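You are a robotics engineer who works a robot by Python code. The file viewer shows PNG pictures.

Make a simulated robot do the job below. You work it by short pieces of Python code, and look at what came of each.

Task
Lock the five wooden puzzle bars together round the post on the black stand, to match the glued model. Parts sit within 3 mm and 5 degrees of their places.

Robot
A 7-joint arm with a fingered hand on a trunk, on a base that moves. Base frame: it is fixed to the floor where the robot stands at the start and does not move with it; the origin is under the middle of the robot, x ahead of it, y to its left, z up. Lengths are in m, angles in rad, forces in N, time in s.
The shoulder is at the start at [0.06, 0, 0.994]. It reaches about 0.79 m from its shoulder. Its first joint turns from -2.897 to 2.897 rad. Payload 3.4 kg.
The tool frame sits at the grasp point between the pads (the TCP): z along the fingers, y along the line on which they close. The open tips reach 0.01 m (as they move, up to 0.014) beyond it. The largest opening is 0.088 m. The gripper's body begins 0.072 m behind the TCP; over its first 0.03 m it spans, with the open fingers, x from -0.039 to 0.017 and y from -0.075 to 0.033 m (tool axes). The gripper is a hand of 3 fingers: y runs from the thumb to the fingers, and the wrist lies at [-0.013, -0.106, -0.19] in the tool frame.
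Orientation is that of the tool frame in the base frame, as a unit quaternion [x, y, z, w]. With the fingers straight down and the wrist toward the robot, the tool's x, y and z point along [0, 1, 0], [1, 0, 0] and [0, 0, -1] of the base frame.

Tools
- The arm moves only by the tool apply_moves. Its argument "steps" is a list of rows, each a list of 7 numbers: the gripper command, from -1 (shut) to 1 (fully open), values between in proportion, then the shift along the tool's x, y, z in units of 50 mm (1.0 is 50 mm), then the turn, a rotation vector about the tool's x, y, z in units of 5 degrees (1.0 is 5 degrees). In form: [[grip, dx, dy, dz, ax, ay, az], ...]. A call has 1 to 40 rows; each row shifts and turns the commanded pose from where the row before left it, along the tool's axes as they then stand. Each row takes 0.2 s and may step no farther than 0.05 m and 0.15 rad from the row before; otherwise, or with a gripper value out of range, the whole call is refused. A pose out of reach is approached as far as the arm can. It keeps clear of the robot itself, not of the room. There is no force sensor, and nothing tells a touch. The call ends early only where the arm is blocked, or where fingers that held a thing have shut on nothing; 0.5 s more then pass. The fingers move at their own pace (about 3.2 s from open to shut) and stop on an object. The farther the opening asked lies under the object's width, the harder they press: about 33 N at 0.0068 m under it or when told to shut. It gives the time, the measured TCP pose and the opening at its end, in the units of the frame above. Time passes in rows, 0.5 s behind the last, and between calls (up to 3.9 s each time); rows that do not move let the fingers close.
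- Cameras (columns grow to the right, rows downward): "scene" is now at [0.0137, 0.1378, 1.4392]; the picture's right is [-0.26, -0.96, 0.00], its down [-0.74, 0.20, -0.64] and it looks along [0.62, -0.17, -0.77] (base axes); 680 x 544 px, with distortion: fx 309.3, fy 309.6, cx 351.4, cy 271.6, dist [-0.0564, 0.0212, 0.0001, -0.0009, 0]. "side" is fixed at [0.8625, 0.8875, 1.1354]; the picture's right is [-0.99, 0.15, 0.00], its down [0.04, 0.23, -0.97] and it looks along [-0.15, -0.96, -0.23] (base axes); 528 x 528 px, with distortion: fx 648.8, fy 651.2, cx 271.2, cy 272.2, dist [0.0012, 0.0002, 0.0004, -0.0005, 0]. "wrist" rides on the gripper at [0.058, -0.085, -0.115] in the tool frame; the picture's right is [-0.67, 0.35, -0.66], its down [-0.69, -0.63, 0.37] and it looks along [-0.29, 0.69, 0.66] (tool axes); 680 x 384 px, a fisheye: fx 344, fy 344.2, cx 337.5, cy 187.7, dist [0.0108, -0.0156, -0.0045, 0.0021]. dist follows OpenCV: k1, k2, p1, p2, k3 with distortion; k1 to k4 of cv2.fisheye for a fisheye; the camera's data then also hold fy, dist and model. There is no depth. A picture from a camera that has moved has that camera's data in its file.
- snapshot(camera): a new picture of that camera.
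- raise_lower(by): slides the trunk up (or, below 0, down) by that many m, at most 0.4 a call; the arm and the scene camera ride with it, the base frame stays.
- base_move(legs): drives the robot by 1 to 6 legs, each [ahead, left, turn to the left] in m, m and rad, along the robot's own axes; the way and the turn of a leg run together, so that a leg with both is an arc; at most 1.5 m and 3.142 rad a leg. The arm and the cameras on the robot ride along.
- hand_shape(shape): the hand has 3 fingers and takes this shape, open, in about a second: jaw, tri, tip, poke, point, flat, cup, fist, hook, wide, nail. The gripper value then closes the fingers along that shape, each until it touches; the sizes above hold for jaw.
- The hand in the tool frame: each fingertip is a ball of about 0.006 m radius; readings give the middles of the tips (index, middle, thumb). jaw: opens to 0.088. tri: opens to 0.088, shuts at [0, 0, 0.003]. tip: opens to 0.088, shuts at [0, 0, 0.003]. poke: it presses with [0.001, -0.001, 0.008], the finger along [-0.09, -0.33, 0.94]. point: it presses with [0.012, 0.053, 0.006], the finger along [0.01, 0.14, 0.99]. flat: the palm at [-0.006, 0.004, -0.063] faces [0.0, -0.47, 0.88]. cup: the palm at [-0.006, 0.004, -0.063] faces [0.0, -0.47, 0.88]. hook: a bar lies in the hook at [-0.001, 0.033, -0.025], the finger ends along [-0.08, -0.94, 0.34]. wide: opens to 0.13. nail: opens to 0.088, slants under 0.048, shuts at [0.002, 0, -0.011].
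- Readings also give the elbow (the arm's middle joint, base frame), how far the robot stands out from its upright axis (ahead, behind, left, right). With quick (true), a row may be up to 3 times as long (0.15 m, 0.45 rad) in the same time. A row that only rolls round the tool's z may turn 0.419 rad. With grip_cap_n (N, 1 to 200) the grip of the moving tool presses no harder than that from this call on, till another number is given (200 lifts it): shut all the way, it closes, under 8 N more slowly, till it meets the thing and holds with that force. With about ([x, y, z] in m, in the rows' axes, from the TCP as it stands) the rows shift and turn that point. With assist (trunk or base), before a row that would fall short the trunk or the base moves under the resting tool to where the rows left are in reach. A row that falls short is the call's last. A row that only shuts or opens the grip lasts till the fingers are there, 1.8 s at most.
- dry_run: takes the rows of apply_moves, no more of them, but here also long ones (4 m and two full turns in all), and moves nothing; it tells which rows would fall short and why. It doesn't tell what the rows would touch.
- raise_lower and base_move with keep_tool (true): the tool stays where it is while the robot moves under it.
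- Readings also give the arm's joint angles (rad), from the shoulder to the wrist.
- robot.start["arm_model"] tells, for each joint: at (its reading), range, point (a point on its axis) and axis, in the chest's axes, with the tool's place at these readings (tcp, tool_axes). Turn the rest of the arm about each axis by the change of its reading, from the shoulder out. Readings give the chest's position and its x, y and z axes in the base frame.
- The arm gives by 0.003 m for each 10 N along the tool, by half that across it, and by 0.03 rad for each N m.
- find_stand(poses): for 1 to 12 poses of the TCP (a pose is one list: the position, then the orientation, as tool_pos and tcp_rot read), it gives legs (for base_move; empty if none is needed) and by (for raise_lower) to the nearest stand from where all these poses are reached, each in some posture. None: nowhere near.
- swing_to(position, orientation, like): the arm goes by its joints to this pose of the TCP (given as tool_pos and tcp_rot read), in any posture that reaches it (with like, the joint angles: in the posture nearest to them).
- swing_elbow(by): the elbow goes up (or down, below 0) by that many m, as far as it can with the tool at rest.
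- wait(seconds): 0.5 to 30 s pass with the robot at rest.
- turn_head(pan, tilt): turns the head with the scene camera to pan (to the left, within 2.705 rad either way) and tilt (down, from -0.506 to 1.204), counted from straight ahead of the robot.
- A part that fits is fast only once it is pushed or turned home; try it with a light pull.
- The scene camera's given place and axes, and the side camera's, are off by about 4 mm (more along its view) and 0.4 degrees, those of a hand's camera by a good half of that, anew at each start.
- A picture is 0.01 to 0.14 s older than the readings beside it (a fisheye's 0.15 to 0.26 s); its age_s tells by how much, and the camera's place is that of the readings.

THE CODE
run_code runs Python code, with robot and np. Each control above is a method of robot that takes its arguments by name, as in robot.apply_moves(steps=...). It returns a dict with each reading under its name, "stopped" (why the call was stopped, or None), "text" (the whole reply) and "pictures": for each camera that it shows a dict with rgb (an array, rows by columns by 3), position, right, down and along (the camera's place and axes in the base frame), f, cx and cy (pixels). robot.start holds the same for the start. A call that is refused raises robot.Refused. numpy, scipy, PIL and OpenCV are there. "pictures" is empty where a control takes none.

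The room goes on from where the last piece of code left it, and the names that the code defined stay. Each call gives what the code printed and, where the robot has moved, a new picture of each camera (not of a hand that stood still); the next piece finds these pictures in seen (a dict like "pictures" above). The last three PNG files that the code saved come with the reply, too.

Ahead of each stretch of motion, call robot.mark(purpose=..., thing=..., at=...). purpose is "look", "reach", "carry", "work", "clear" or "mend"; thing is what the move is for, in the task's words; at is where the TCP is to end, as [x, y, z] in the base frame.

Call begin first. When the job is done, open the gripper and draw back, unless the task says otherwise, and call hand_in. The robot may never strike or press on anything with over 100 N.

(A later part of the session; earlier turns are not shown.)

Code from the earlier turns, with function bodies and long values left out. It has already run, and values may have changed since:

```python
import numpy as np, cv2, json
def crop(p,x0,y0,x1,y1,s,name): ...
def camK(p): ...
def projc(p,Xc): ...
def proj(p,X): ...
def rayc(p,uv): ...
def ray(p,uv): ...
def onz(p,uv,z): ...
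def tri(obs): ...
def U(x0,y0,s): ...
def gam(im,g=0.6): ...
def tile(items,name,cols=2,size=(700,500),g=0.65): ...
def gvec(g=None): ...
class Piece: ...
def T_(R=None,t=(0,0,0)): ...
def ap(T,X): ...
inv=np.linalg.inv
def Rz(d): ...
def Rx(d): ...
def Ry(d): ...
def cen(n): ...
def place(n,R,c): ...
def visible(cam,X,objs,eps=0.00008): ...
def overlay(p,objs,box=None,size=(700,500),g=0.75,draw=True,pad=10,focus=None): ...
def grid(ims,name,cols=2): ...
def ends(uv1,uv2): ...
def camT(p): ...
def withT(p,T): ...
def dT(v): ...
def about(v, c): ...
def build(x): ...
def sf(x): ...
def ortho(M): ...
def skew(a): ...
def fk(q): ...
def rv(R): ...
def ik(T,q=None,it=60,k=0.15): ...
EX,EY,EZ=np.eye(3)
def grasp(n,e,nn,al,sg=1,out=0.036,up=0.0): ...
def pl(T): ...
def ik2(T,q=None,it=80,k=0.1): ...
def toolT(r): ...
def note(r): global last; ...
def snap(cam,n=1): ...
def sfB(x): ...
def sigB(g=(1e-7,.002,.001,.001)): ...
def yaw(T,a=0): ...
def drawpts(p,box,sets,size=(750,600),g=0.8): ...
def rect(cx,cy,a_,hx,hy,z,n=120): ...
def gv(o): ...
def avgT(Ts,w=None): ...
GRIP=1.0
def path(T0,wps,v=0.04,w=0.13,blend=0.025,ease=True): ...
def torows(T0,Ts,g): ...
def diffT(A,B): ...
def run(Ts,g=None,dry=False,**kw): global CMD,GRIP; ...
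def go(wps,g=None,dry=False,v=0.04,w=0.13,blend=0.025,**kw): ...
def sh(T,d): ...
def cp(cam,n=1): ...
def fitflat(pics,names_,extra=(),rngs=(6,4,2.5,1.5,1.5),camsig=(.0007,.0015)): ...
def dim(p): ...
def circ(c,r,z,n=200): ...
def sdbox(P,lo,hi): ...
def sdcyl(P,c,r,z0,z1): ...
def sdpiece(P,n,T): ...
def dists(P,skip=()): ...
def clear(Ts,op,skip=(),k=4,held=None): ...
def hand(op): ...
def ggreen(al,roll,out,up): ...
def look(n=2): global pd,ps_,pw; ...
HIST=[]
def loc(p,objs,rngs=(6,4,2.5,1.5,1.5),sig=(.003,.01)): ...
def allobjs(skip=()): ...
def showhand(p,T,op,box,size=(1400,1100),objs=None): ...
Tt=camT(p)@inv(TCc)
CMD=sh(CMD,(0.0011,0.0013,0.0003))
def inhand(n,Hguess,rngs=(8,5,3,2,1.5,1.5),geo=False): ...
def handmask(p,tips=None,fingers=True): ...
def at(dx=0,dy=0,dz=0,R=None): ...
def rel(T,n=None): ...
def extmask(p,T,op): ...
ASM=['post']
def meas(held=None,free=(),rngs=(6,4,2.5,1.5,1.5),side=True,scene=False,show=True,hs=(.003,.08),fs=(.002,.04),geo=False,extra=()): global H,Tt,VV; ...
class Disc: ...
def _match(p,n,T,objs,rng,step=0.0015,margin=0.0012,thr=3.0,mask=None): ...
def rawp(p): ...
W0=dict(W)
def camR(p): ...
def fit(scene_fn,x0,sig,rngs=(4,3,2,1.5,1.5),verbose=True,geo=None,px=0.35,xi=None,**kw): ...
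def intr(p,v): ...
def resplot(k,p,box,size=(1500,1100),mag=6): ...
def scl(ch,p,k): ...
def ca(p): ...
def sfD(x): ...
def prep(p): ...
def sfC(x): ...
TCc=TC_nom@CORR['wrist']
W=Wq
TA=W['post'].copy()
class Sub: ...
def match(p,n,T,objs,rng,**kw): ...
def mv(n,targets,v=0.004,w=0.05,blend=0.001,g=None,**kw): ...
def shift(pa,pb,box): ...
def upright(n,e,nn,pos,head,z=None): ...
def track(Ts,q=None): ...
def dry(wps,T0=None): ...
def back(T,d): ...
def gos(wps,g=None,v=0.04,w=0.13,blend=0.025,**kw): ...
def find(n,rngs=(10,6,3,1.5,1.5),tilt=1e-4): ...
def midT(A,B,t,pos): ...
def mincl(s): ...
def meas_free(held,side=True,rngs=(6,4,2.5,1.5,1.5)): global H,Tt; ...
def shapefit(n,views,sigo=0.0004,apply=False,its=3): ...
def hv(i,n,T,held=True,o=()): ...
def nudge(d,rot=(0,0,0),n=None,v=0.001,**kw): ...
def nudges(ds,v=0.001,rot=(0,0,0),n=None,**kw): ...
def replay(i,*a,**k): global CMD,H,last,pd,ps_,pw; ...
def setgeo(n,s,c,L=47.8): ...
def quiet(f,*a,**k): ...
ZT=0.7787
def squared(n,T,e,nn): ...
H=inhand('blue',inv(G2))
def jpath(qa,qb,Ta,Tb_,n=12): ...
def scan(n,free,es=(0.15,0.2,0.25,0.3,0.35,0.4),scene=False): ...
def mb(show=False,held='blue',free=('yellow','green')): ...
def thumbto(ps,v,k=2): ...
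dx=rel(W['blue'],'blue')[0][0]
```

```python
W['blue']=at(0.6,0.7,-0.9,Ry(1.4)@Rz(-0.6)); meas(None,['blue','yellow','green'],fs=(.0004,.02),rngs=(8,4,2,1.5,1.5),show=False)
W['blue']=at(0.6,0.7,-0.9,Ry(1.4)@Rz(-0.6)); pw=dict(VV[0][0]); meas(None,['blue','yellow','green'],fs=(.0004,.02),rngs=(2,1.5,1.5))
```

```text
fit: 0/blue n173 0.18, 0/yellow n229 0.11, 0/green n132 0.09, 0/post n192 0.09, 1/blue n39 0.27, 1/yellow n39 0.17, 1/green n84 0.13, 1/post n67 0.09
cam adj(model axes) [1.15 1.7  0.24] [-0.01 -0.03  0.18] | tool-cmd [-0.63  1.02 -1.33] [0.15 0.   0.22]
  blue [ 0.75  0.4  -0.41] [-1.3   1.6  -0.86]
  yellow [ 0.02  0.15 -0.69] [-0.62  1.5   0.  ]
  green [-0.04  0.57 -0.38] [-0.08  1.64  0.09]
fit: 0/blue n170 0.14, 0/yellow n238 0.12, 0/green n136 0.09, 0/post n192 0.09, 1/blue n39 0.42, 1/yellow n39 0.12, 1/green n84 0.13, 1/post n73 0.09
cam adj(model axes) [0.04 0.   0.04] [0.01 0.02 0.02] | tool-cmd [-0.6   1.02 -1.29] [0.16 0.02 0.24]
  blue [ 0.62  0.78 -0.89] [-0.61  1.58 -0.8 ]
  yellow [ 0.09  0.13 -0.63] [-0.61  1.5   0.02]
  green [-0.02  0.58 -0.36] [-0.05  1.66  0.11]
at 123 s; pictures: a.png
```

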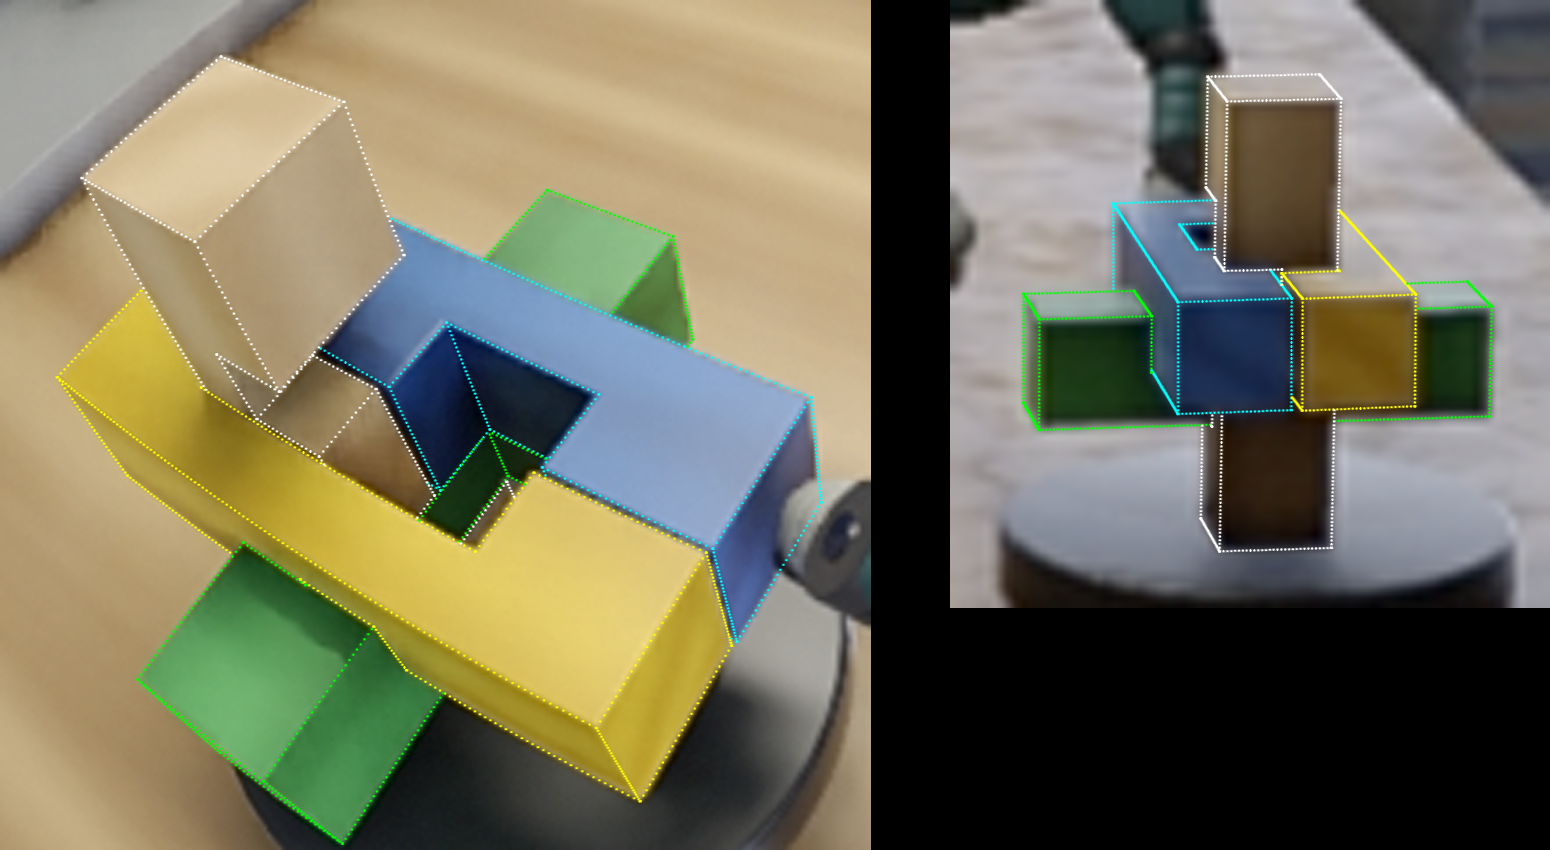

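```python
def m2(held,free,show=False,fs=(.0005,.02),rng=3,**k):
    """first place the camera with all bars fixed, then free them"""
    global pw
    pw['mask']=handmask(pw); o=[(n,W[n]) for n in ASM if n!=held]
    quietp=[]; f=lambda x:[(withT(pw,camT(pw)@dT(x)),o+([(held,camT(pw)@dT(x)@inv(TCc)@H,False)] if held else []))]
    x,_=fit(f,np.zeros(6),[.002]*3+[.002]*3,rngs=(8,5,3),verbose=False); pw=f(x)[0][0]
    meas(held,list(free),fs=fs,rngs=(rng,2,1.5,1.5),show=show,**k)
nudges([(-0.6,0,0)]); look(); W['blue']=at(-0.5)@inv(TA)@W['blue']; m2(None,['blue','yellow','green'],True)
```

```text
t 123.8 pos [0.6371, -0.2562, 0.8444] gap 0.0345 q [-1.553, -1.232, -1.866, 1.218, -0.171, 1.134, -0.457] stopped None
  rows 2 read-cmd [-1.1 -1.  -1.2] [ 0.12 -0.06 -0.09]
fit: 0/blue n171 0.18, 0/yellow n237 0.11, 0/green n135 0.11, 0/post n201 0.09, 1/blue n39 0.47, 1/yellow n39 0.10, 1/green n84 0.12, 1/post n73 0.08
cam adj(model axes) [-0.09  0.07 -0.02] [-0.01 -0.04  0.06] | tool-cmd [-0.69  1.13 -1.33] [0.12 0.03 0.26]
  blue [ 0.09  0.6  -0.6 ] [-1.04  1.49 -0.92]
  yellow [ 0.11  0.14 -0.61] [-0.53  1.54  0.08]
  green [ 0.    0.56 -0.39] [0.01 1.64 0.1 ]
at 124 s; pictures: scene, wrist, side, a.png
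```

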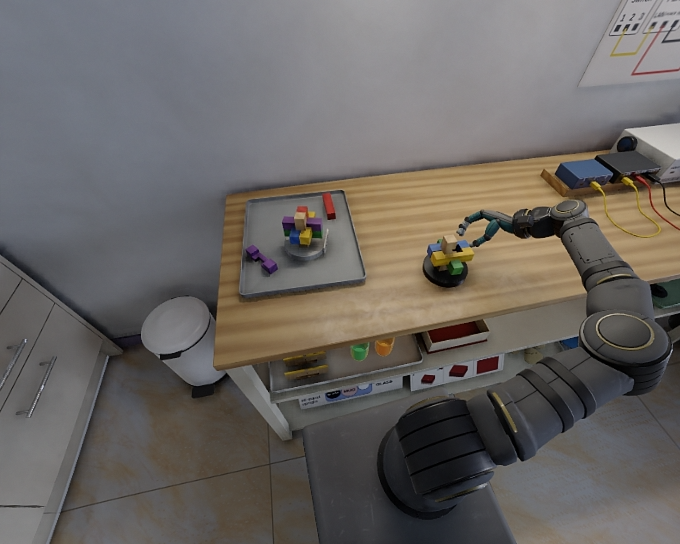

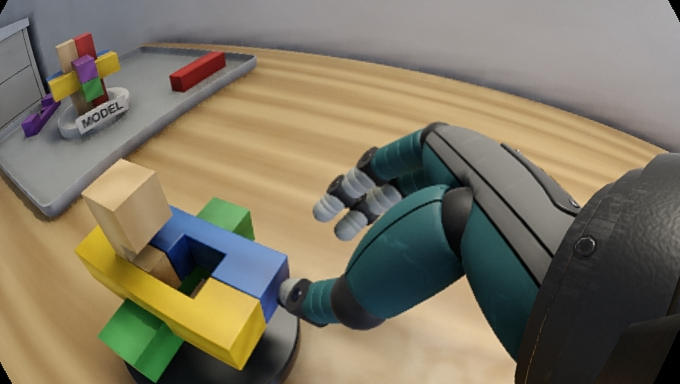

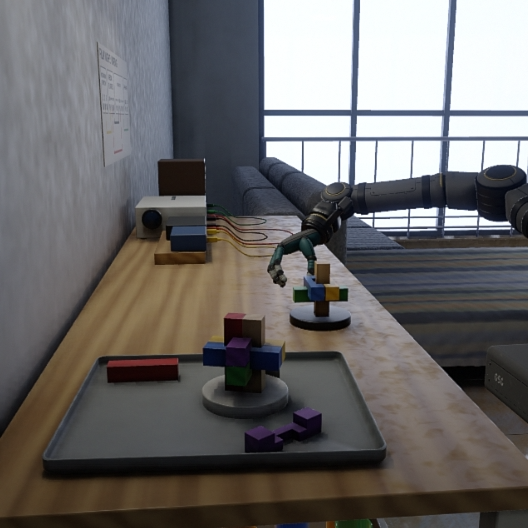

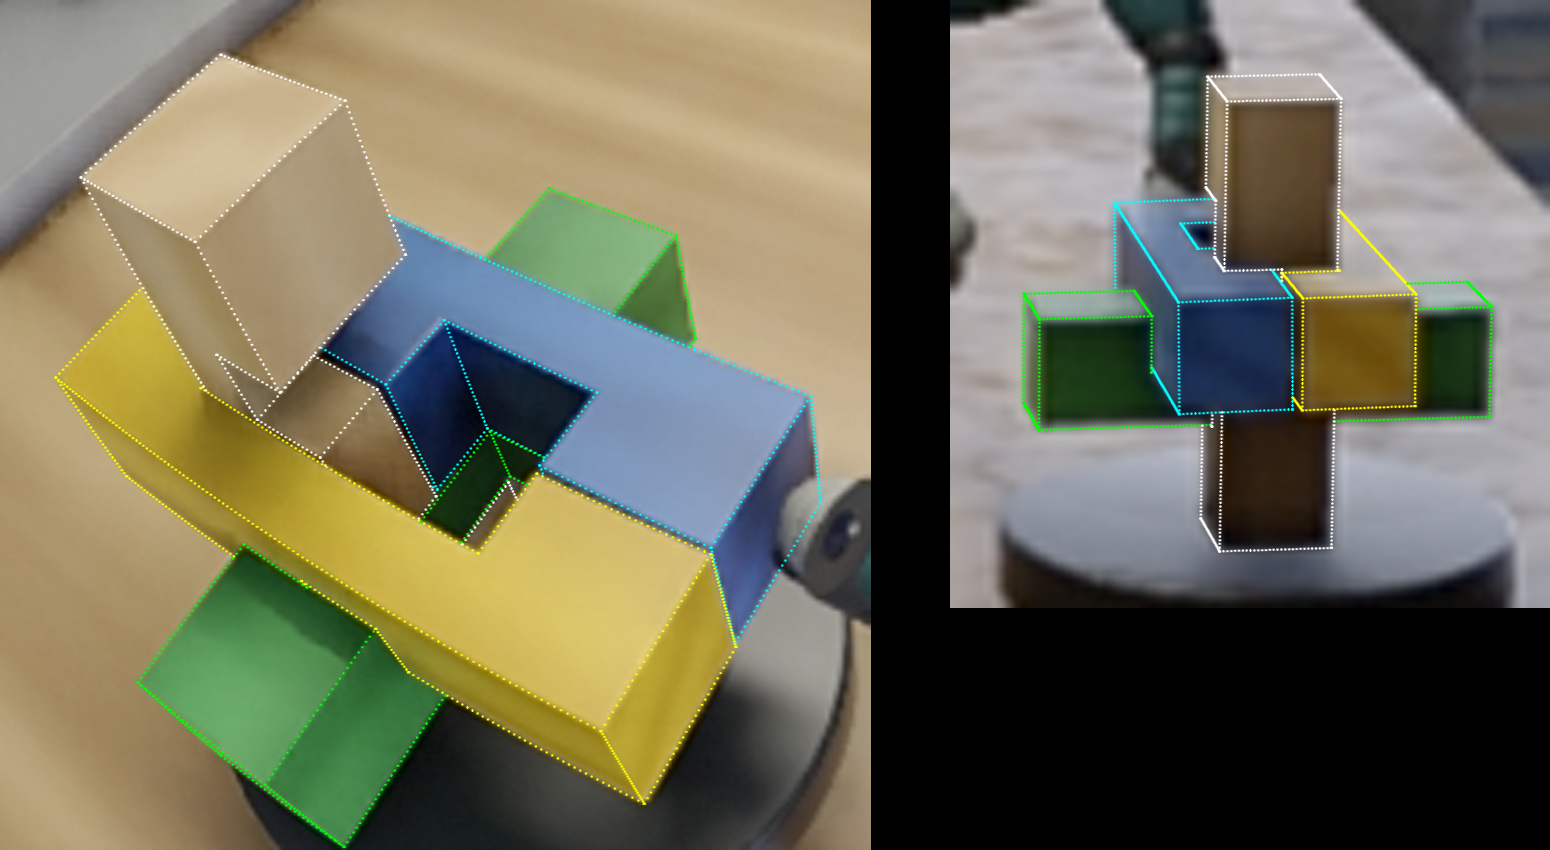

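```python
G1=grasp('purple',-EY,-EZ,38,-1,up=0.002); G2=grasp('purple',-EY,EZ,32,1,out=0.0355,up=-0.001); Tp=W['purple']@G1
print(clear([sh(Tp,(0,0,z)) for z in (0,.02)],0.036,('purple',),k=5),((ap(G1,[(.0055,.016,.0033),(-.009,.016,.0033),(0,-.016,.0025)])-cen('purple'))*1000).round(1).tolist())
print(clear([at(dx)@G2 for dx in (0,8,16)],0.034,('purple',),k=5),((ap(G2,[(.0055,.016,.0033),(-.009,.016,.0033),(0,-.016,.0025)])-cen('purple'))*1000).round(1).tolist())
pre=sh(back(Tp,0.008),(0,0,0.022)); T1=sh(CMD,TA[:3,0]*0.008)
wps=[sh(T1,(0.01,-0.01,0.11)),midT(CMD,Tp,0.6,(0.66,0.02,0.97)),sh(pre,(-0.03,-0.02,0.06)),pre]
print(clear(path(T1,wps,v=.01,w=.0325),0.036))
base=[T1]+wps+[Tp,sh(Tp,(-0.01,-0.005,0.07))]
for pos,hd in (((0.68,-0.055),270),((0.68,-0.055),255),((0.68,0.06),270),((0.68,0.06),285),((0.58,0.1),270)):
    Tu=upright('purple',-EY,-EZ,pos,hd); print(pos,hd,clear(path(Tu@G1,[Tu@G2]),.04,('purple',),k=3))
    dry(base+[sh(Tu@G1,(0,0,.04)),Tu@G1,Tu@G2,sh(Tu@G2,(0,0,.05)),at(20,0,70)@G2,at(16,0,0)@G2,at()@G2])
```

```text
index-floor 2.8 thumb-model 22.7 thumb-mstand 23.3 index-rim 30.9 cam-sign 56.7 [[16.0, -41.3, 2.5], [16.0, -29.9, -6.4], [-16.0, -37.5, -1.5]]
index-yellow 1.2 thumb-green 5.3 thumb-post 16.2 index-blue 23.9 middle-stand 47.4 [[16.0, -29.4, 2.5], [16.0, -41.7, -5.2], [-16.0, -34.5, 0.2]]
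thumb-blue 9.2 index-purple 12.6 thumb-yellow 13.1 thumb-model 24.0
(0.68, -0.055) 270 wrist-post 16.5 palm-blue 48.8 wrist-yellow 52.8
every row is in reach

(0.68, -0.055) 255 wrist-post 21.7 palm-blue 44.0 palm-yellow 49.7
every row is in reach

(0.68, 0.06) 270 index-model 20.7 index-sign 41.8 index-mstand 60.6
every row is in reach

(0.68, 0.06) 285 index-model 21.2 index-sign 41.3 index-mstand 59.9
every row is in reach

(0.58, 0.1) 270 middle-rim 56.5 middle-floor 70.6 middle-model 97.7
every row is in reach
at 124 s; pictures: scene, wrist, side
```

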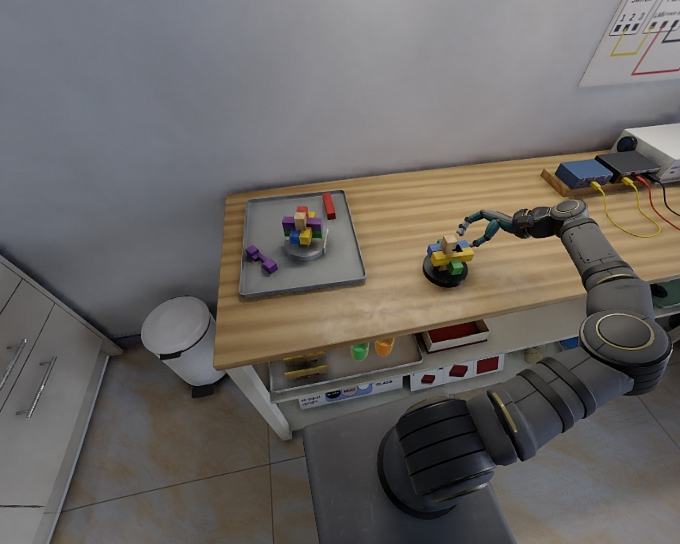

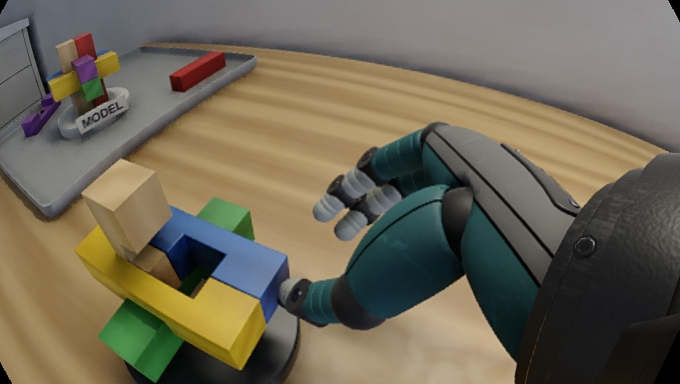

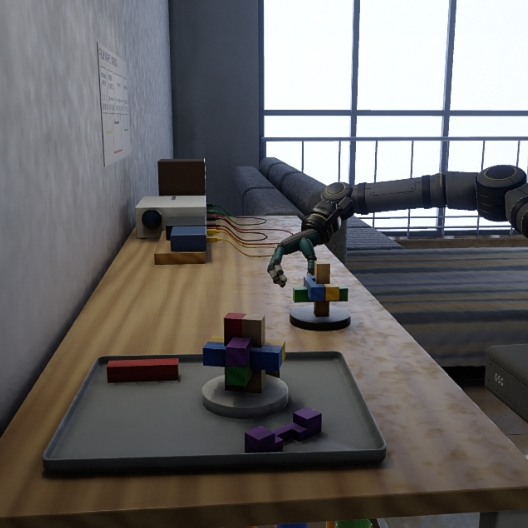

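```python
G2=grasp('purple',-EY,EZ,32,1,out=0.037,up=0.002); print(clear([at(dx)@G2 for dx in (0,8,16)],0.034,('purple',),k=5))
T1=sh(CMD,TA[:3,0]*0.010)
wps=[sh(T1,(0.01,-0.01,0.115)),midT(CMD,Tp,0.6,(0.65,0.02,0.975)),sh(pre,(-0.035,-0.015,0.06)),pre]
print(clear(path(T1,wps,v=.01,w=.0325),0.036)); run(path(CMD,[T1],v=0.005,ease=False)+path(T1,wps,v=0.045),dry=True)
robot.mark(purpose='clear',thing='blue puzzle bar',at=T1[:3,3].tolist()); run(path(CMD,[T1],v=0.005,ease=False))
robot.mark(purpose='reach',thing='purple puzzle bar',at=Tp[:3,3].tolist())
gos(wps,gv(0.037),v=0.045); look(); Wp=find('purple')
```

```text
index-yellow 4.3 thumb-green 8.3 thumb-post 17.7 index-blue 26.0 middle-stand 50.4
thumb-blue 11.2 index-purple 12.6 thumb-yellow 14.7 thumb-model 24.0
26 rows: every row is in reach
fingertips at the last pose, as now bent (base frame): [[0.697, 0.231, 0.82], [0.707, 0.239, 0.83], [0.726, 0.195, 0.824]]
t 124.9 pos [0.6376, -0.265, 0.8449] gap 0.0345 q [-1.573, -1.246, -1.871, 1.161, -0.175, 1.169, -0.464] stopped None
  rows 2 read-cmd [-0.1  0.2 -0.7] [ 0.12 -0.06 -0.09]
t 130.4 pos [0.7109, 0.2136, 0.8246] gap 0.0369 q [-2.377, -1.253, -1.679, 1.567, -0.531, 0.843, -1.916] stopped None
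  rows 25 read-cmd [ 0.9 -1.7 -1.3] [ 0.24 -0.01 -0.3 ]
fit: 0/purple n219 0.10
shift [-0.58  2.13  0.99] [ 0.26 -0.24 -0.15]
at 130 s; pictures: scene, wrist, side, a.png
```

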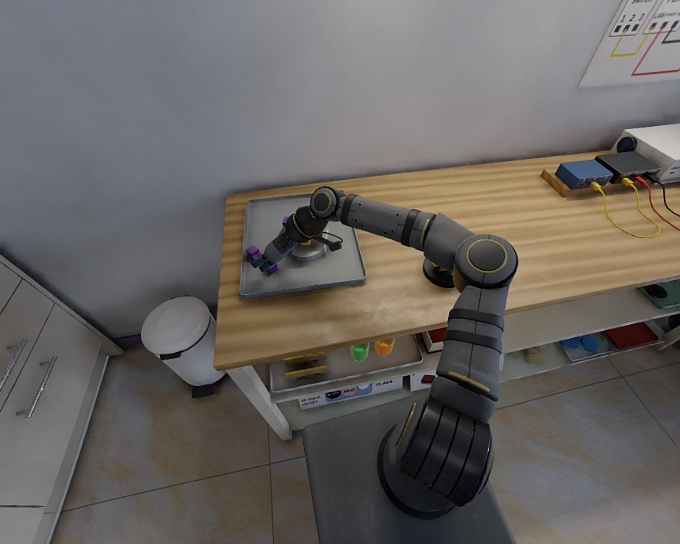

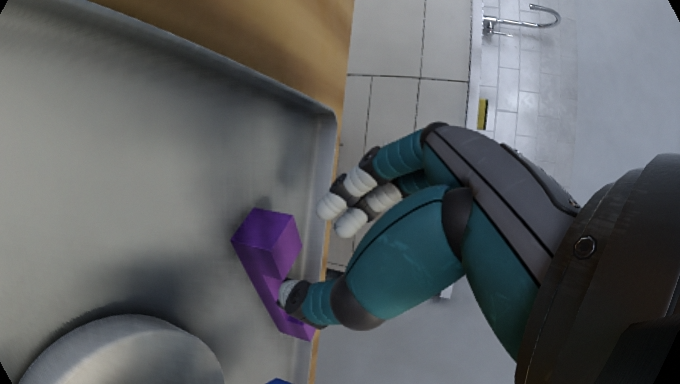

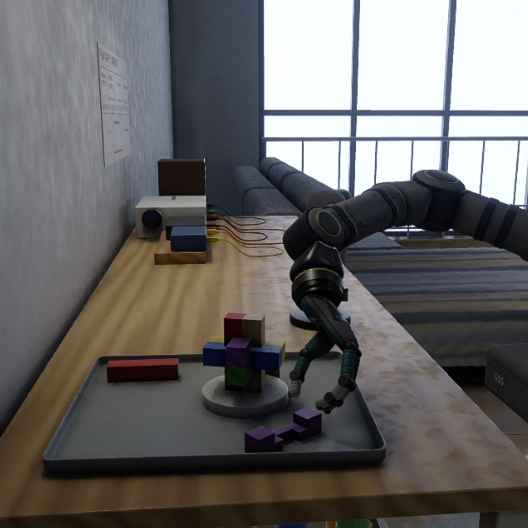

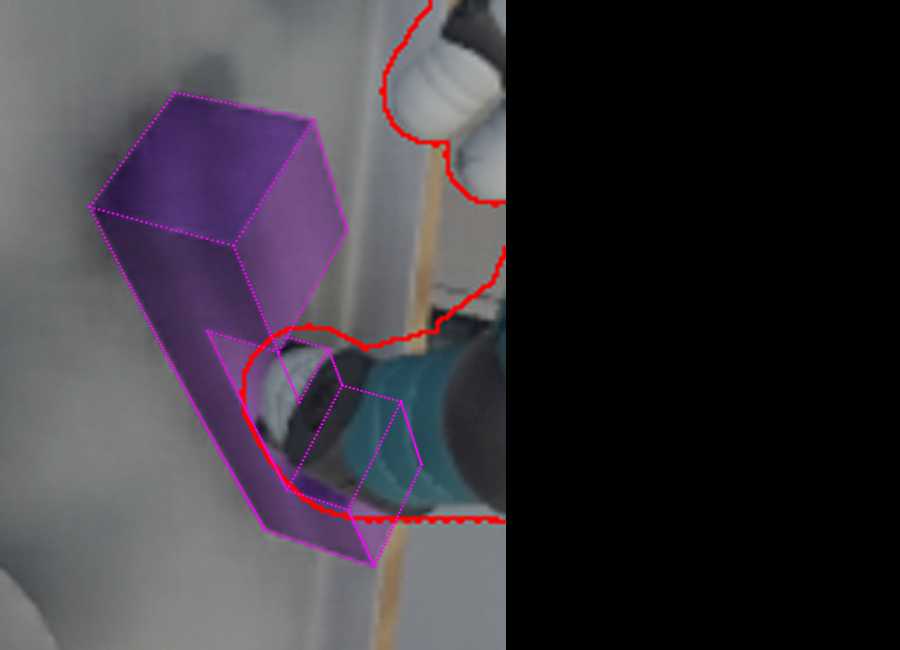

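```python
print(last['elbow'])
Tp=sh(W['purple'],(-0.0005,0.0015,0.0007))@G1
Ts=path(CMD,[Tp],v=0.011); run(Ts+[Tp,Tp],[GRIP]*(len(Ts)+1)+[-1],grip_cap_n=20); print(last['fingertips'],last['elbow'])
Tu=upright('purple',-EY,-EZ,(0.585,0.11),270)
robot.mark(purpose='carry',thing='purple puzzle bar',at=(Tu@G1)[:3,3].tolist())
gos([sh(Tp,(-0.008,0,0.05))],v=0.025)
look(); H=inv(G1); meas_free('purple'); Hi=inv(H)
Te=sh(Tu@Hi,(0,0,0.007))
wps=[midT(CMD,Te,0.3,(0.66,0.19,0.915)),midT(CMD,Te,0.9,(0.59,0.12,0.91)),Te]
print(clear(path(CMD,wps,v=.01,w=.0325),0.022,('purple',),held=('purple',H),k=5))
go(wps+[Tu@G2],dry=True); dry(wps+[Tu@G2,sh(Tu@G2,(0,0,.05)),at(20,0,70)@G2,at(16,0,0)@G2,at()@G2])
```

```text
[0.4352, -0.1295, 1.003]
t 133.6 pos [0.7162, 0.2196, 0.7995] gap 0.0178 q [-2.416, -1.257, -1.756, 1.555, -0.487, 0.791, -1.977] stopped None
  rows 6 read-cmd [2.5 0.1 1.2] [ 0.23 -0.12 -0.2 ]
[[0.0052, 0.0142, 0.0028], [-0.0094, 0.0138, 0.0031], [0.0008, -0.0174, 0.0023]] [0.4384, -0.1196, 0.9968]
t 135.0 pos [0.7069, 0.2191, 0.8478] gap 0.0177 q [-2.379, -1.171, -1.676, 1.567, -0.45, 0.852, -1.915] stopped None
  rows 5 read-cmd [ 1.2 -0.4 -0.5] [ 0.1  -0.05 -0.23]
fit: 0/purple n206 0.18, 1/purple n150 0.07
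slip [-1.5  -1.86  1.53] [ 1.69 -0.66  1.46] tool-cmd [ 1.32  0.1  -0.14] [ 0.08  0.1  -0.12]
centre [0.7391 0.2384 0.8432] lowest 0.8298415868450836
held-floor 7.0 held-model 23.4 held-rim 23.5 held-mstand 61.1 held-sign 76.9
35 rows: every row is in reach
fingertips at the last pose, as now bent (base frame): [[0.6, 0.115, 0.858], [0.6, 0.108, 0.869], [0.569, 0.113, 0.863]]
every row is in reach
at 135 s; pictures: scene, wrist, side, a.png
```

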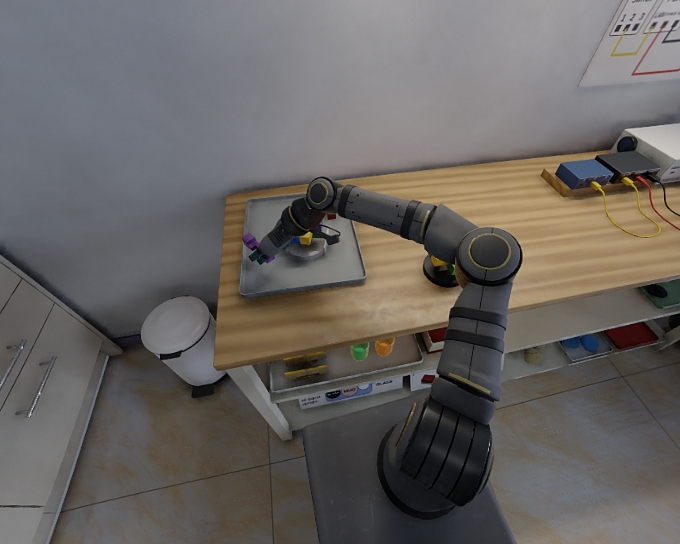

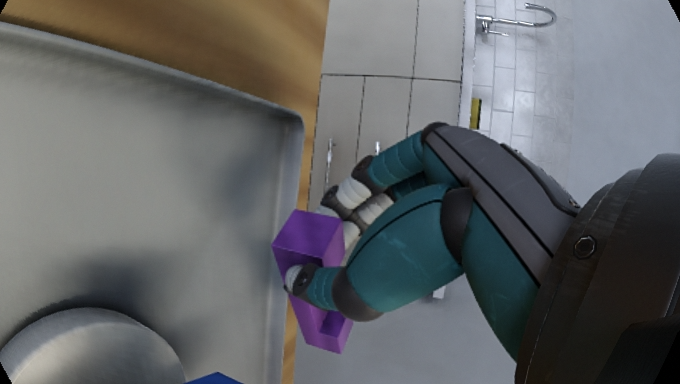

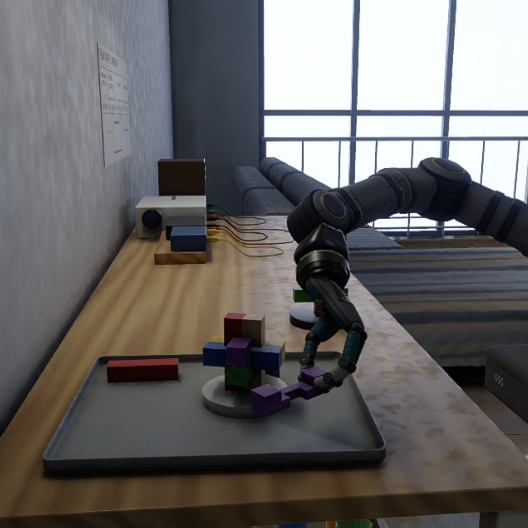

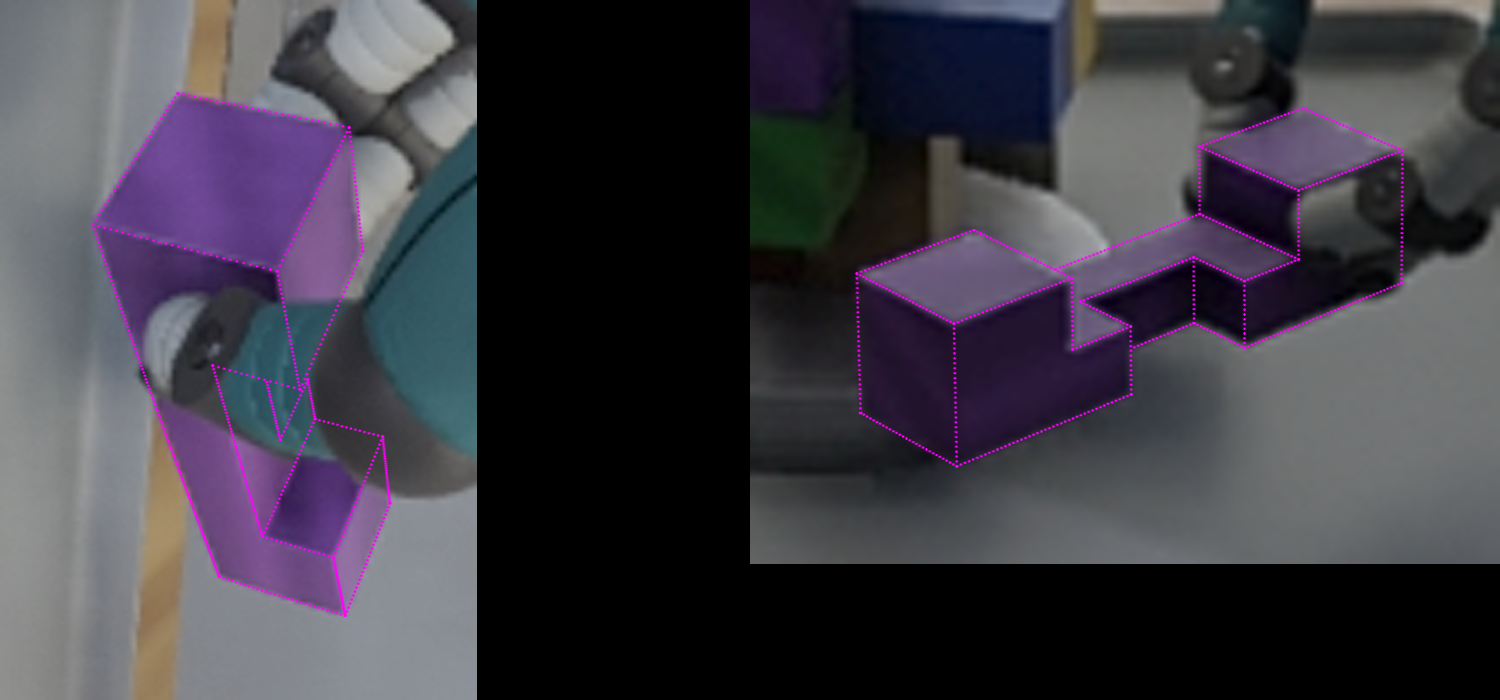

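```python
gos(wps); look(); meas_free('purple'); print(diffT(W['purple'],Tu))
c=ap(W['purple'],cen('purple')); Tu=upright('purple',-EY,-EZ,c[:2],yaw(W['purple'],2)+180,ZT-0.0003)
if abs(diffT(W['purple'],Tu)[1]).max()<8:
    mv('purple',Tu,v=0.004); look(); meas_free('purple'); print(diffT(W['purple'],Tu))
```

```text
t 139.5 pos [0.5852, 0.1051, 0.8699] gap 0.0177 q [-1.314, -0.799, -1.428, 2.459, 0.485, 0.215, -0.457] stopped None
  rows 21 read-cmd [-0.3 -1.  -0.9] [-0.01 -0.14 -0.3 ]
fit: 0/purple n205 0.18, 0/red n175 0.14, 1/purple n111 0.10
slip [ 0.14  0.23 -0.8 ] [-1.47  0.4   0.  ] tool-cmd [0.62 1.47 1.27] [ 0.02 -0.32 -0.17]
centre [0.586  0.1107 0.8345] lowest 0.7863907516766162
(array([0.869 , 0.6851, 8.3438]), array([-1.4508, -0.3191, -0.5694]))
t 140.8 pos [0.588, 0.1051, 0.8618] gap 0.0177 q [-1.353, -0.846, -1.487, 2.457, 0.473, 0.195, -0.485] stopped None
  rows 5 read-cmd [ 2.3 -0.1 -0.6] [-0.04 -0.28 -0.29]
fit: 0/purple n204 0.18, 0/red n201 0.16, 1/purple n115 0.13
slip [-0.27 -0.34 -0.22] [-0.24  0.08  0.2 ] tool-cmd [1.16 0.47 1.32] [ 0.15 -0.25 -0.2 ]
centre [0.5862 0.1096 0.8266] lowest 0.7786979376299659
(array([ 0.2021, -1.0993,  0.3951]), array([-0.0993,  0.2694, -0.1052]))
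at 141 s; pictures: scene, wrist, side, a.png
```

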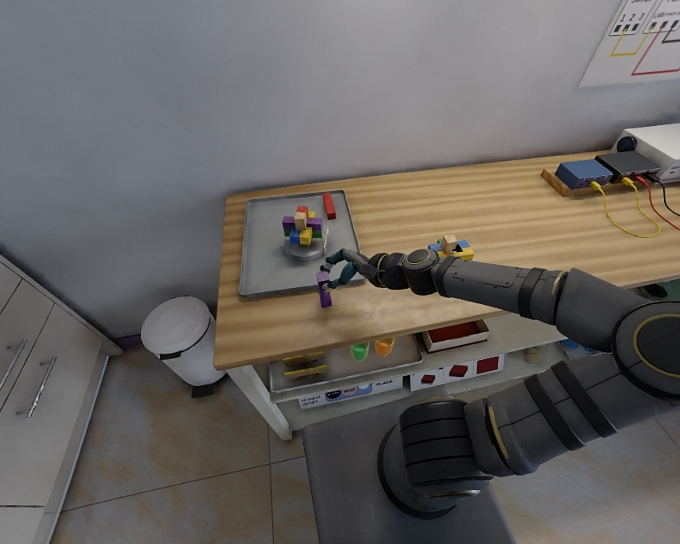

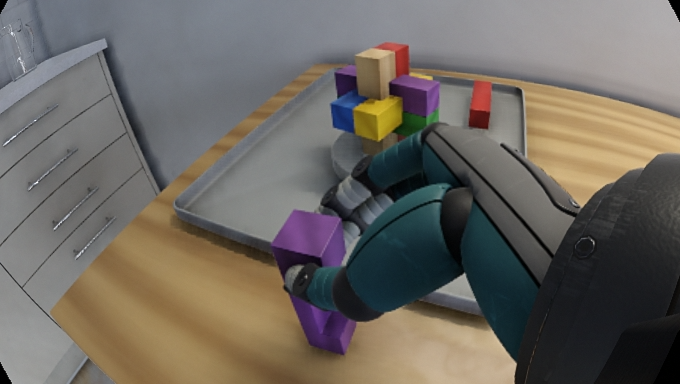

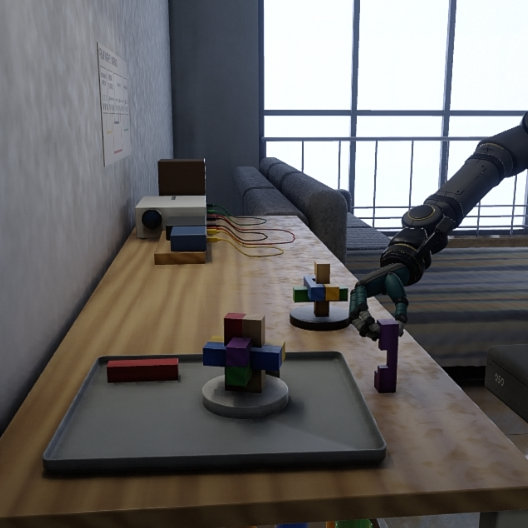

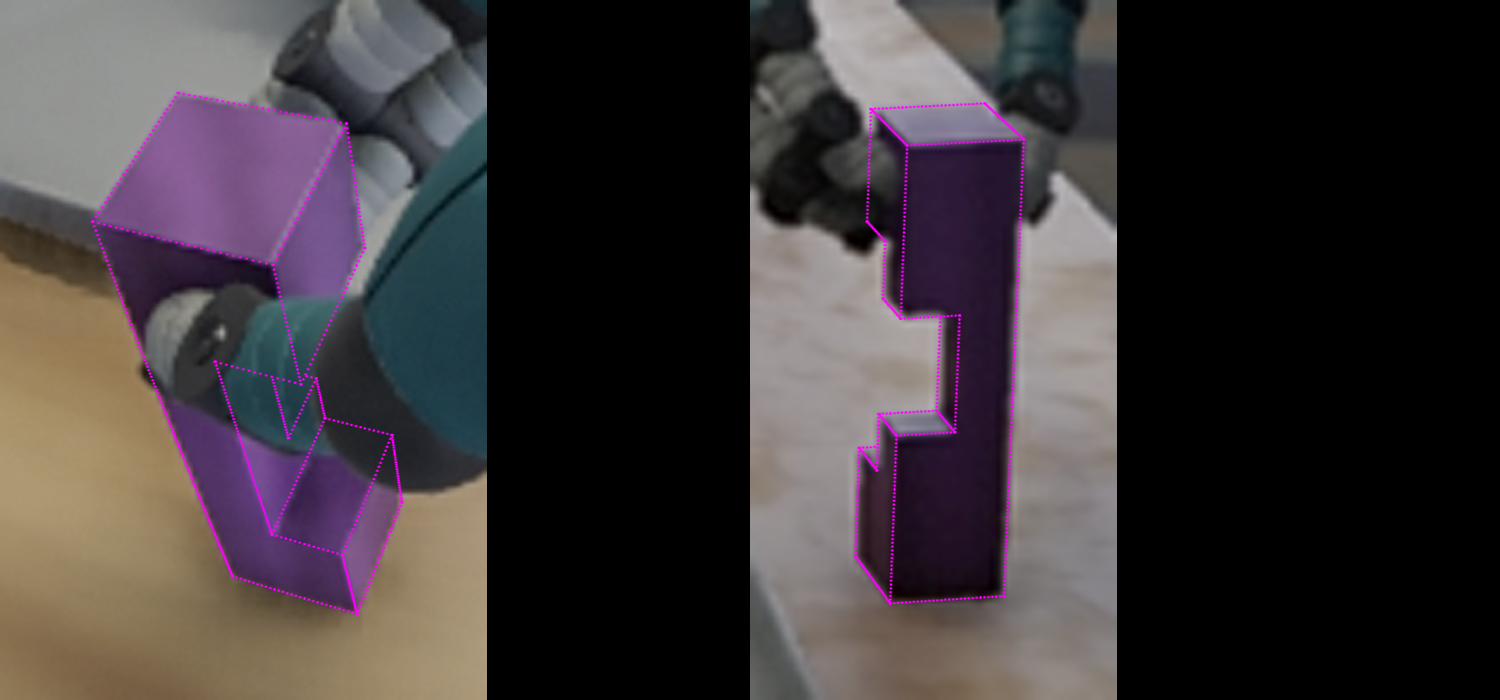

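```python
T1=sh(CMD,(0,0,-0.0002)); run([T1]*3,[gv(0.021),gv(0.026),gv(0.052)]); look(); Wp=find('purple'); ok=np.median(abs(fit.res[0]))<0.3
Wp=squared('purple',Wp,-EY,-EZ); W['purple']=Wp; Tp=Wp@G2
Ts=path(CMD,[Tp],w=0.13); s_=clear(Ts,0.05); print(s_); run(Ts,dry=True); assert mincl(s_)>4 and ok
robot.mark(purpose='reach',thing='purple puzzle bar',at=Tp[:3,3].tolist())
run(Ts+[Tp],[gv(0.052)]*(len(Ts)-3)+[gv(0.036)]*4); look(); pw['mask_purple']=handmask(pw,fingers=False); Wp=find('purple')
```

```text
t 142.5 pos [0.5871, 0.1046, 0.8618] gap 0.051 q [-1.354, -0.848, -1.489, 2.457, 0.473, 0.194, -0.487] stopped None
  rows 3 read-cmd [ 1.4 -0.6 -0.4] [-0.04 -0.28 -0.29]
fit: 0/purple n152 0.15
shift [-1.53 -0.32 -0.86] [ 0.    0.46 -0.18]
thumb-purple 12.6 middle-rim 51.6 middle-floor 68.0 middle-model 91.1
16 rows: every row is in reach
fingertips at the last pose, as now bent (base frame): [[0.618, 0.113, 0.857], [0.619, 0.106, 0.869], [0.554, 0.113, 0.862]]
t 147.2 pos [0.5874, 0.1131, 0.8631] gap 0.0362 q [-0.358, 0.314, 0.454, 2.046, -1.297, 1.419, 1.124] stopped None
  rows 17 read-cmd [ 2.2 -1.6  0.1] [ 0.23 -0.12 -0.19]
fit: 0/purple n243 0.15
shift [-0.42 -4.2   1.53] [0.46 0.44 0.73]
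at 147 s; pictures: scene, wrist, side, a.png
```

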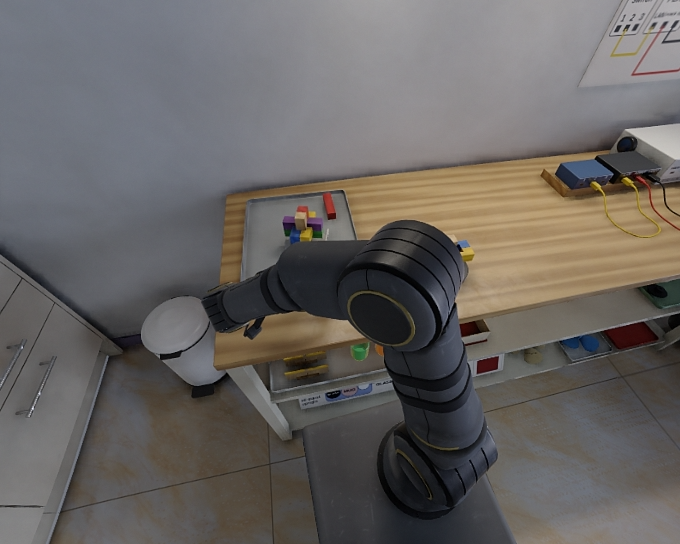

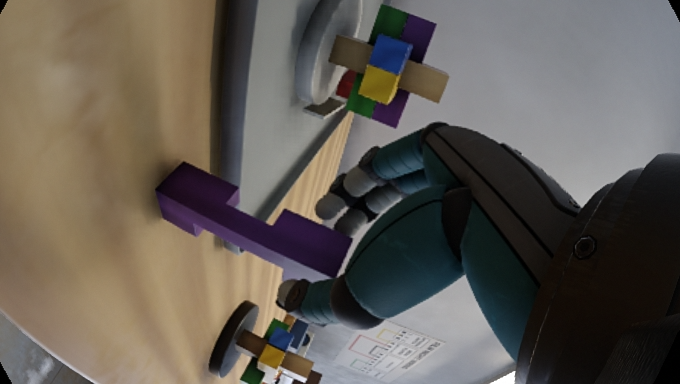

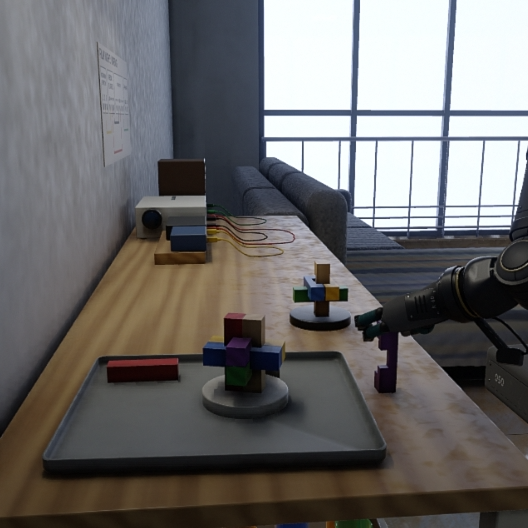

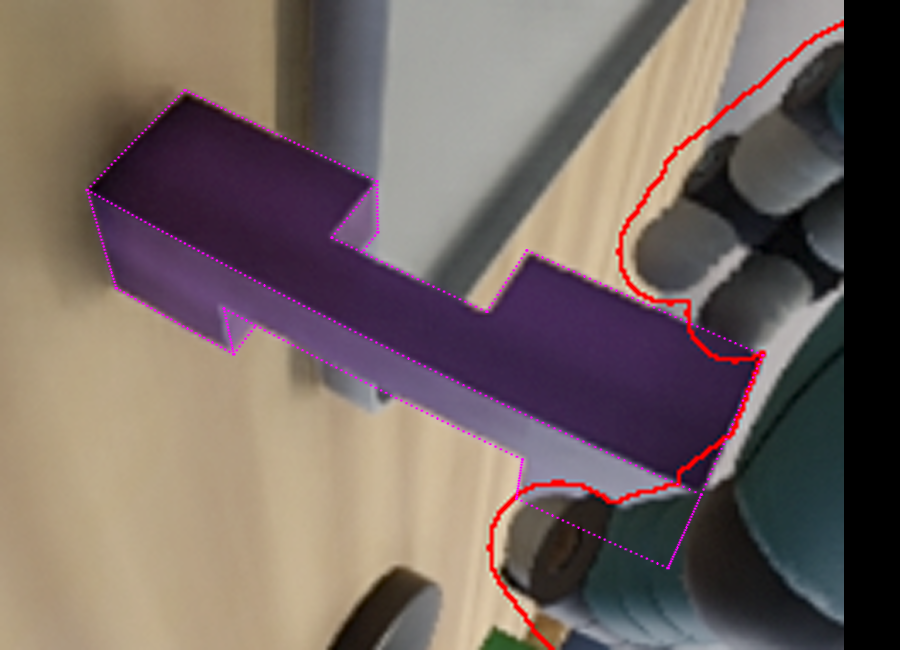

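```python
nH=len(HIST); _=shapefit('purple',[hv(nH-1,'purple',Wp,False),hv(0,'purple',W0['purple'],False),hv(1,'purple',W0['purple'],False)])
Wp=squared('purple',Wp,-EY,-EZ); Tp=sh(Wp,(0,0.0004,-0.0003))@G2
run([Tp,Tp,Tp],[gv(0.033),gv(0.029),-1],grip_cap_n=20); print(last['fingertips'])
robot.mark(purpose='carry',thing='purple puzzle bar',at=(at()@G2)[:3,3].tolist())
go([sh(Tp,(0,0,0.035))],v=0.025); look(); H=inhand('purple',inv(G2)); Hi=inv(H)
Te=at(24,0,42)@Hi
wps=[midT(CMD,Te,0.7,(0.575,-0.06,0.96)),at(12,-4,92)@Hi,at(26,0,70)@Hi,Te]
print(clear(path(CMD,wps,v=.01,w=.0325),0.022,('purple',),held=('purple',H),k=5))
go(wps+[at(16)@Hi,at()@Hi],dry=True)
```

```text
x [-11.65  -0.24  11.7 ] +- [0.26 0.26 0.26]
y [-47.8  -24.2  -12.42  12.28  24.57  47.8 ] +- [0.03 0.08 0.11 0.08 0.1  0.03]
z [ 0.32 12.24 23.61] +- [0.28 0.27 0.28]
before [0.158, 0.193, 0.184] after [0.116, 0.209, 0.179]
t 149.3 pos [0.587, 0.1093, 0.8631] gap 0.0168 q [-0.351, 0.298, 0.452, 2.065, -1.302, 1.403, 1.121] stopped None
  rows 3 read-cmd [ 2.  -1.3 -1.2] [-0.02 -0.13 -0.44]
[[0.0043, 0.0149, 0.0028], [-0.0093, 0.0141, 0.0025], [-0.0002, -0.0155, 0.0023]]
t 150.2 pos [0.5875, 0.1081, 0.8992] gap 0.017 q [-0.339, 0.213, 0.459, 2.035, -1.255, 1.414, 1.012] stopped None
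  rows 2 read-cmd [ 2.5 -2.5 -0.1] [ 0.16 -0.09 -0.37]
fit: 0/purple n225 0.18
in-hand change (tool axes) mm [-1.22  1.05  0.25] deg [ 0.54 -0.08 -1.35] sd [0.05 0.11 0.16] [0.1  0.16 0.13]
tips on piece [[13.1, -31.6, 6.0], [12.0, -43.3, -1.0], [-17.4, -34.9, 4.2]]
held-post 14.0 held-yellow 31.4 held-blue 31.7 held-rim 34.3 held-floor 36.7
21 rows: every row is in reach
fingertips at the last pose, as now bent (base frame): [[0.573, -0.209, 0.86], [0.562, -0.208, 0.853], [0.572, -0.179, 0.859]]
at 150 s; pictures: scene, wrist, side, a.png
```

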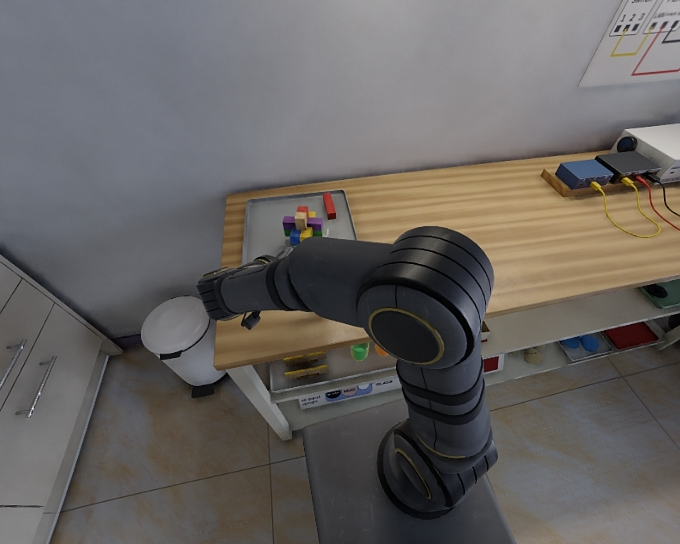

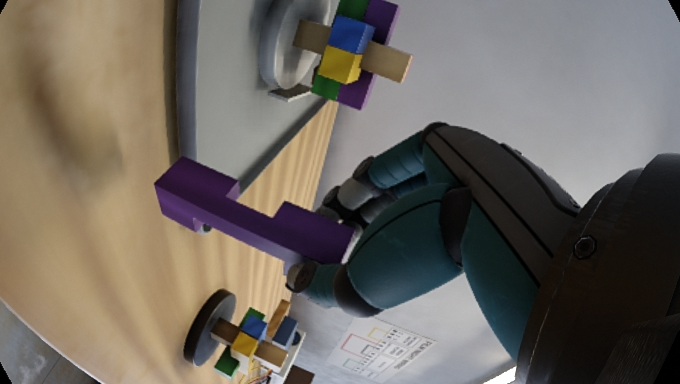

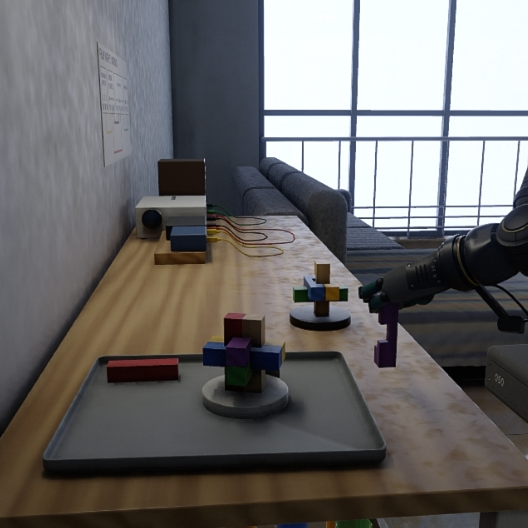

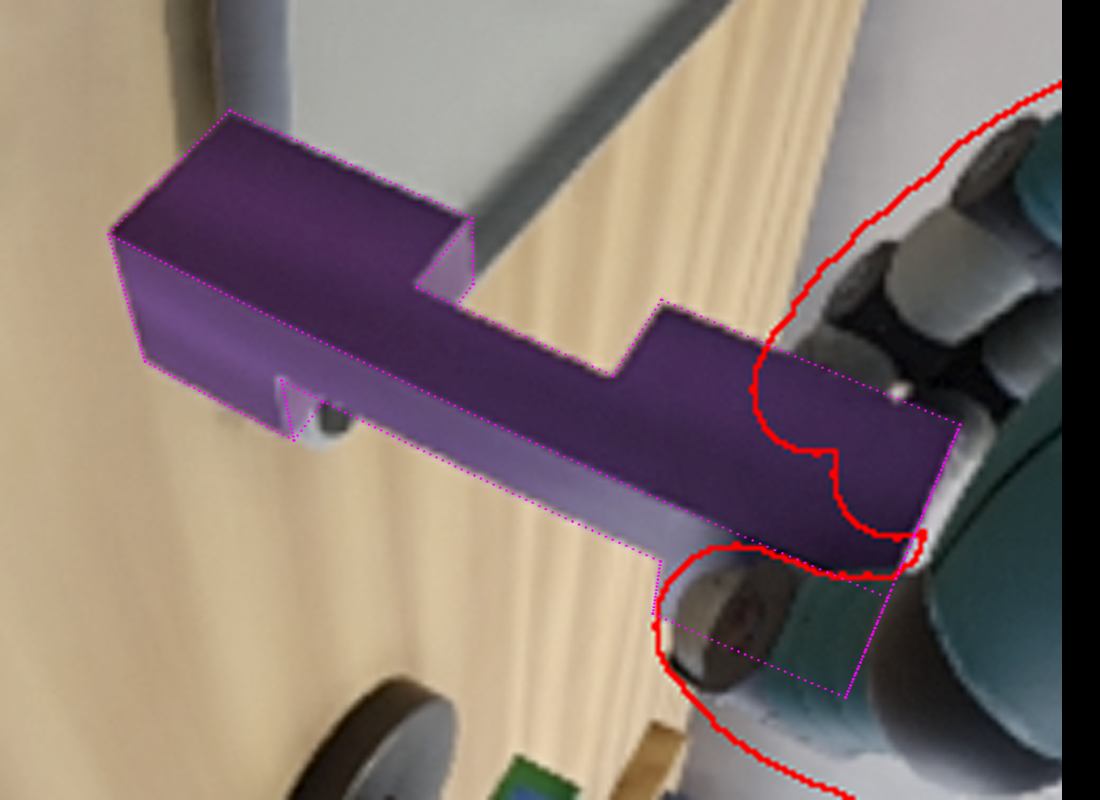

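```python
print(np.round(CMD,4)); print(len(wps))
for w_ in wps: print(np.round(w_[:3,3],4), rel(w_@H,'purple'))
print(ASM, GRIP)
```

```text
[[ 0.0012  1.     -0.0019  0.585 ]
 [ 0.5299 -0.0023 -0.848   0.1106]
 [-0.848  -0.     -0.5299  0.8993]
 [ 0.      0.      0.      1.    ]]
4
[ 0.575 -0.06   0.96 ] (array([-141.4 ,   -6.06,   85.8 ]), array([-20.68, -21.28,  21.76]))
[ 0.564  -0.2048  0.9528] (array([12., -4., 92.]), array([ 0., -0., -0.]))
[ 0.5672 -0.219   0.9308] (array([26., -0., 70.]), array([ 0., -0., -0.]))
[ 0.5673 -0.217   0.9028] (array([24., -0., 42.]), array([ 0., -0., -0.]))
['post', 'green', 'yellow', 'blue'] -1.0
at 150 s; pictures: none, as the robot has not moved
```

```python
robot.mark(purpose="carry",thing="purple puzzle bar",at=[float(v) for v in (at(0,0,0)@inv(H))[:3,3]])
gos(wps)
```

```text
t 154.5 pos [0.5694, -0.2185, 0.9027] gap 0.0169 q [0.248, -0.204, -0.223, 2.304, -1.031, 0.515, 2.15] stopped None
  rows 20 read-cmd [ 2.1 -1.5 -0.1] [ 0.03 -0.1   0.04]
at 155 s; pictures: scene, wrist, side
```

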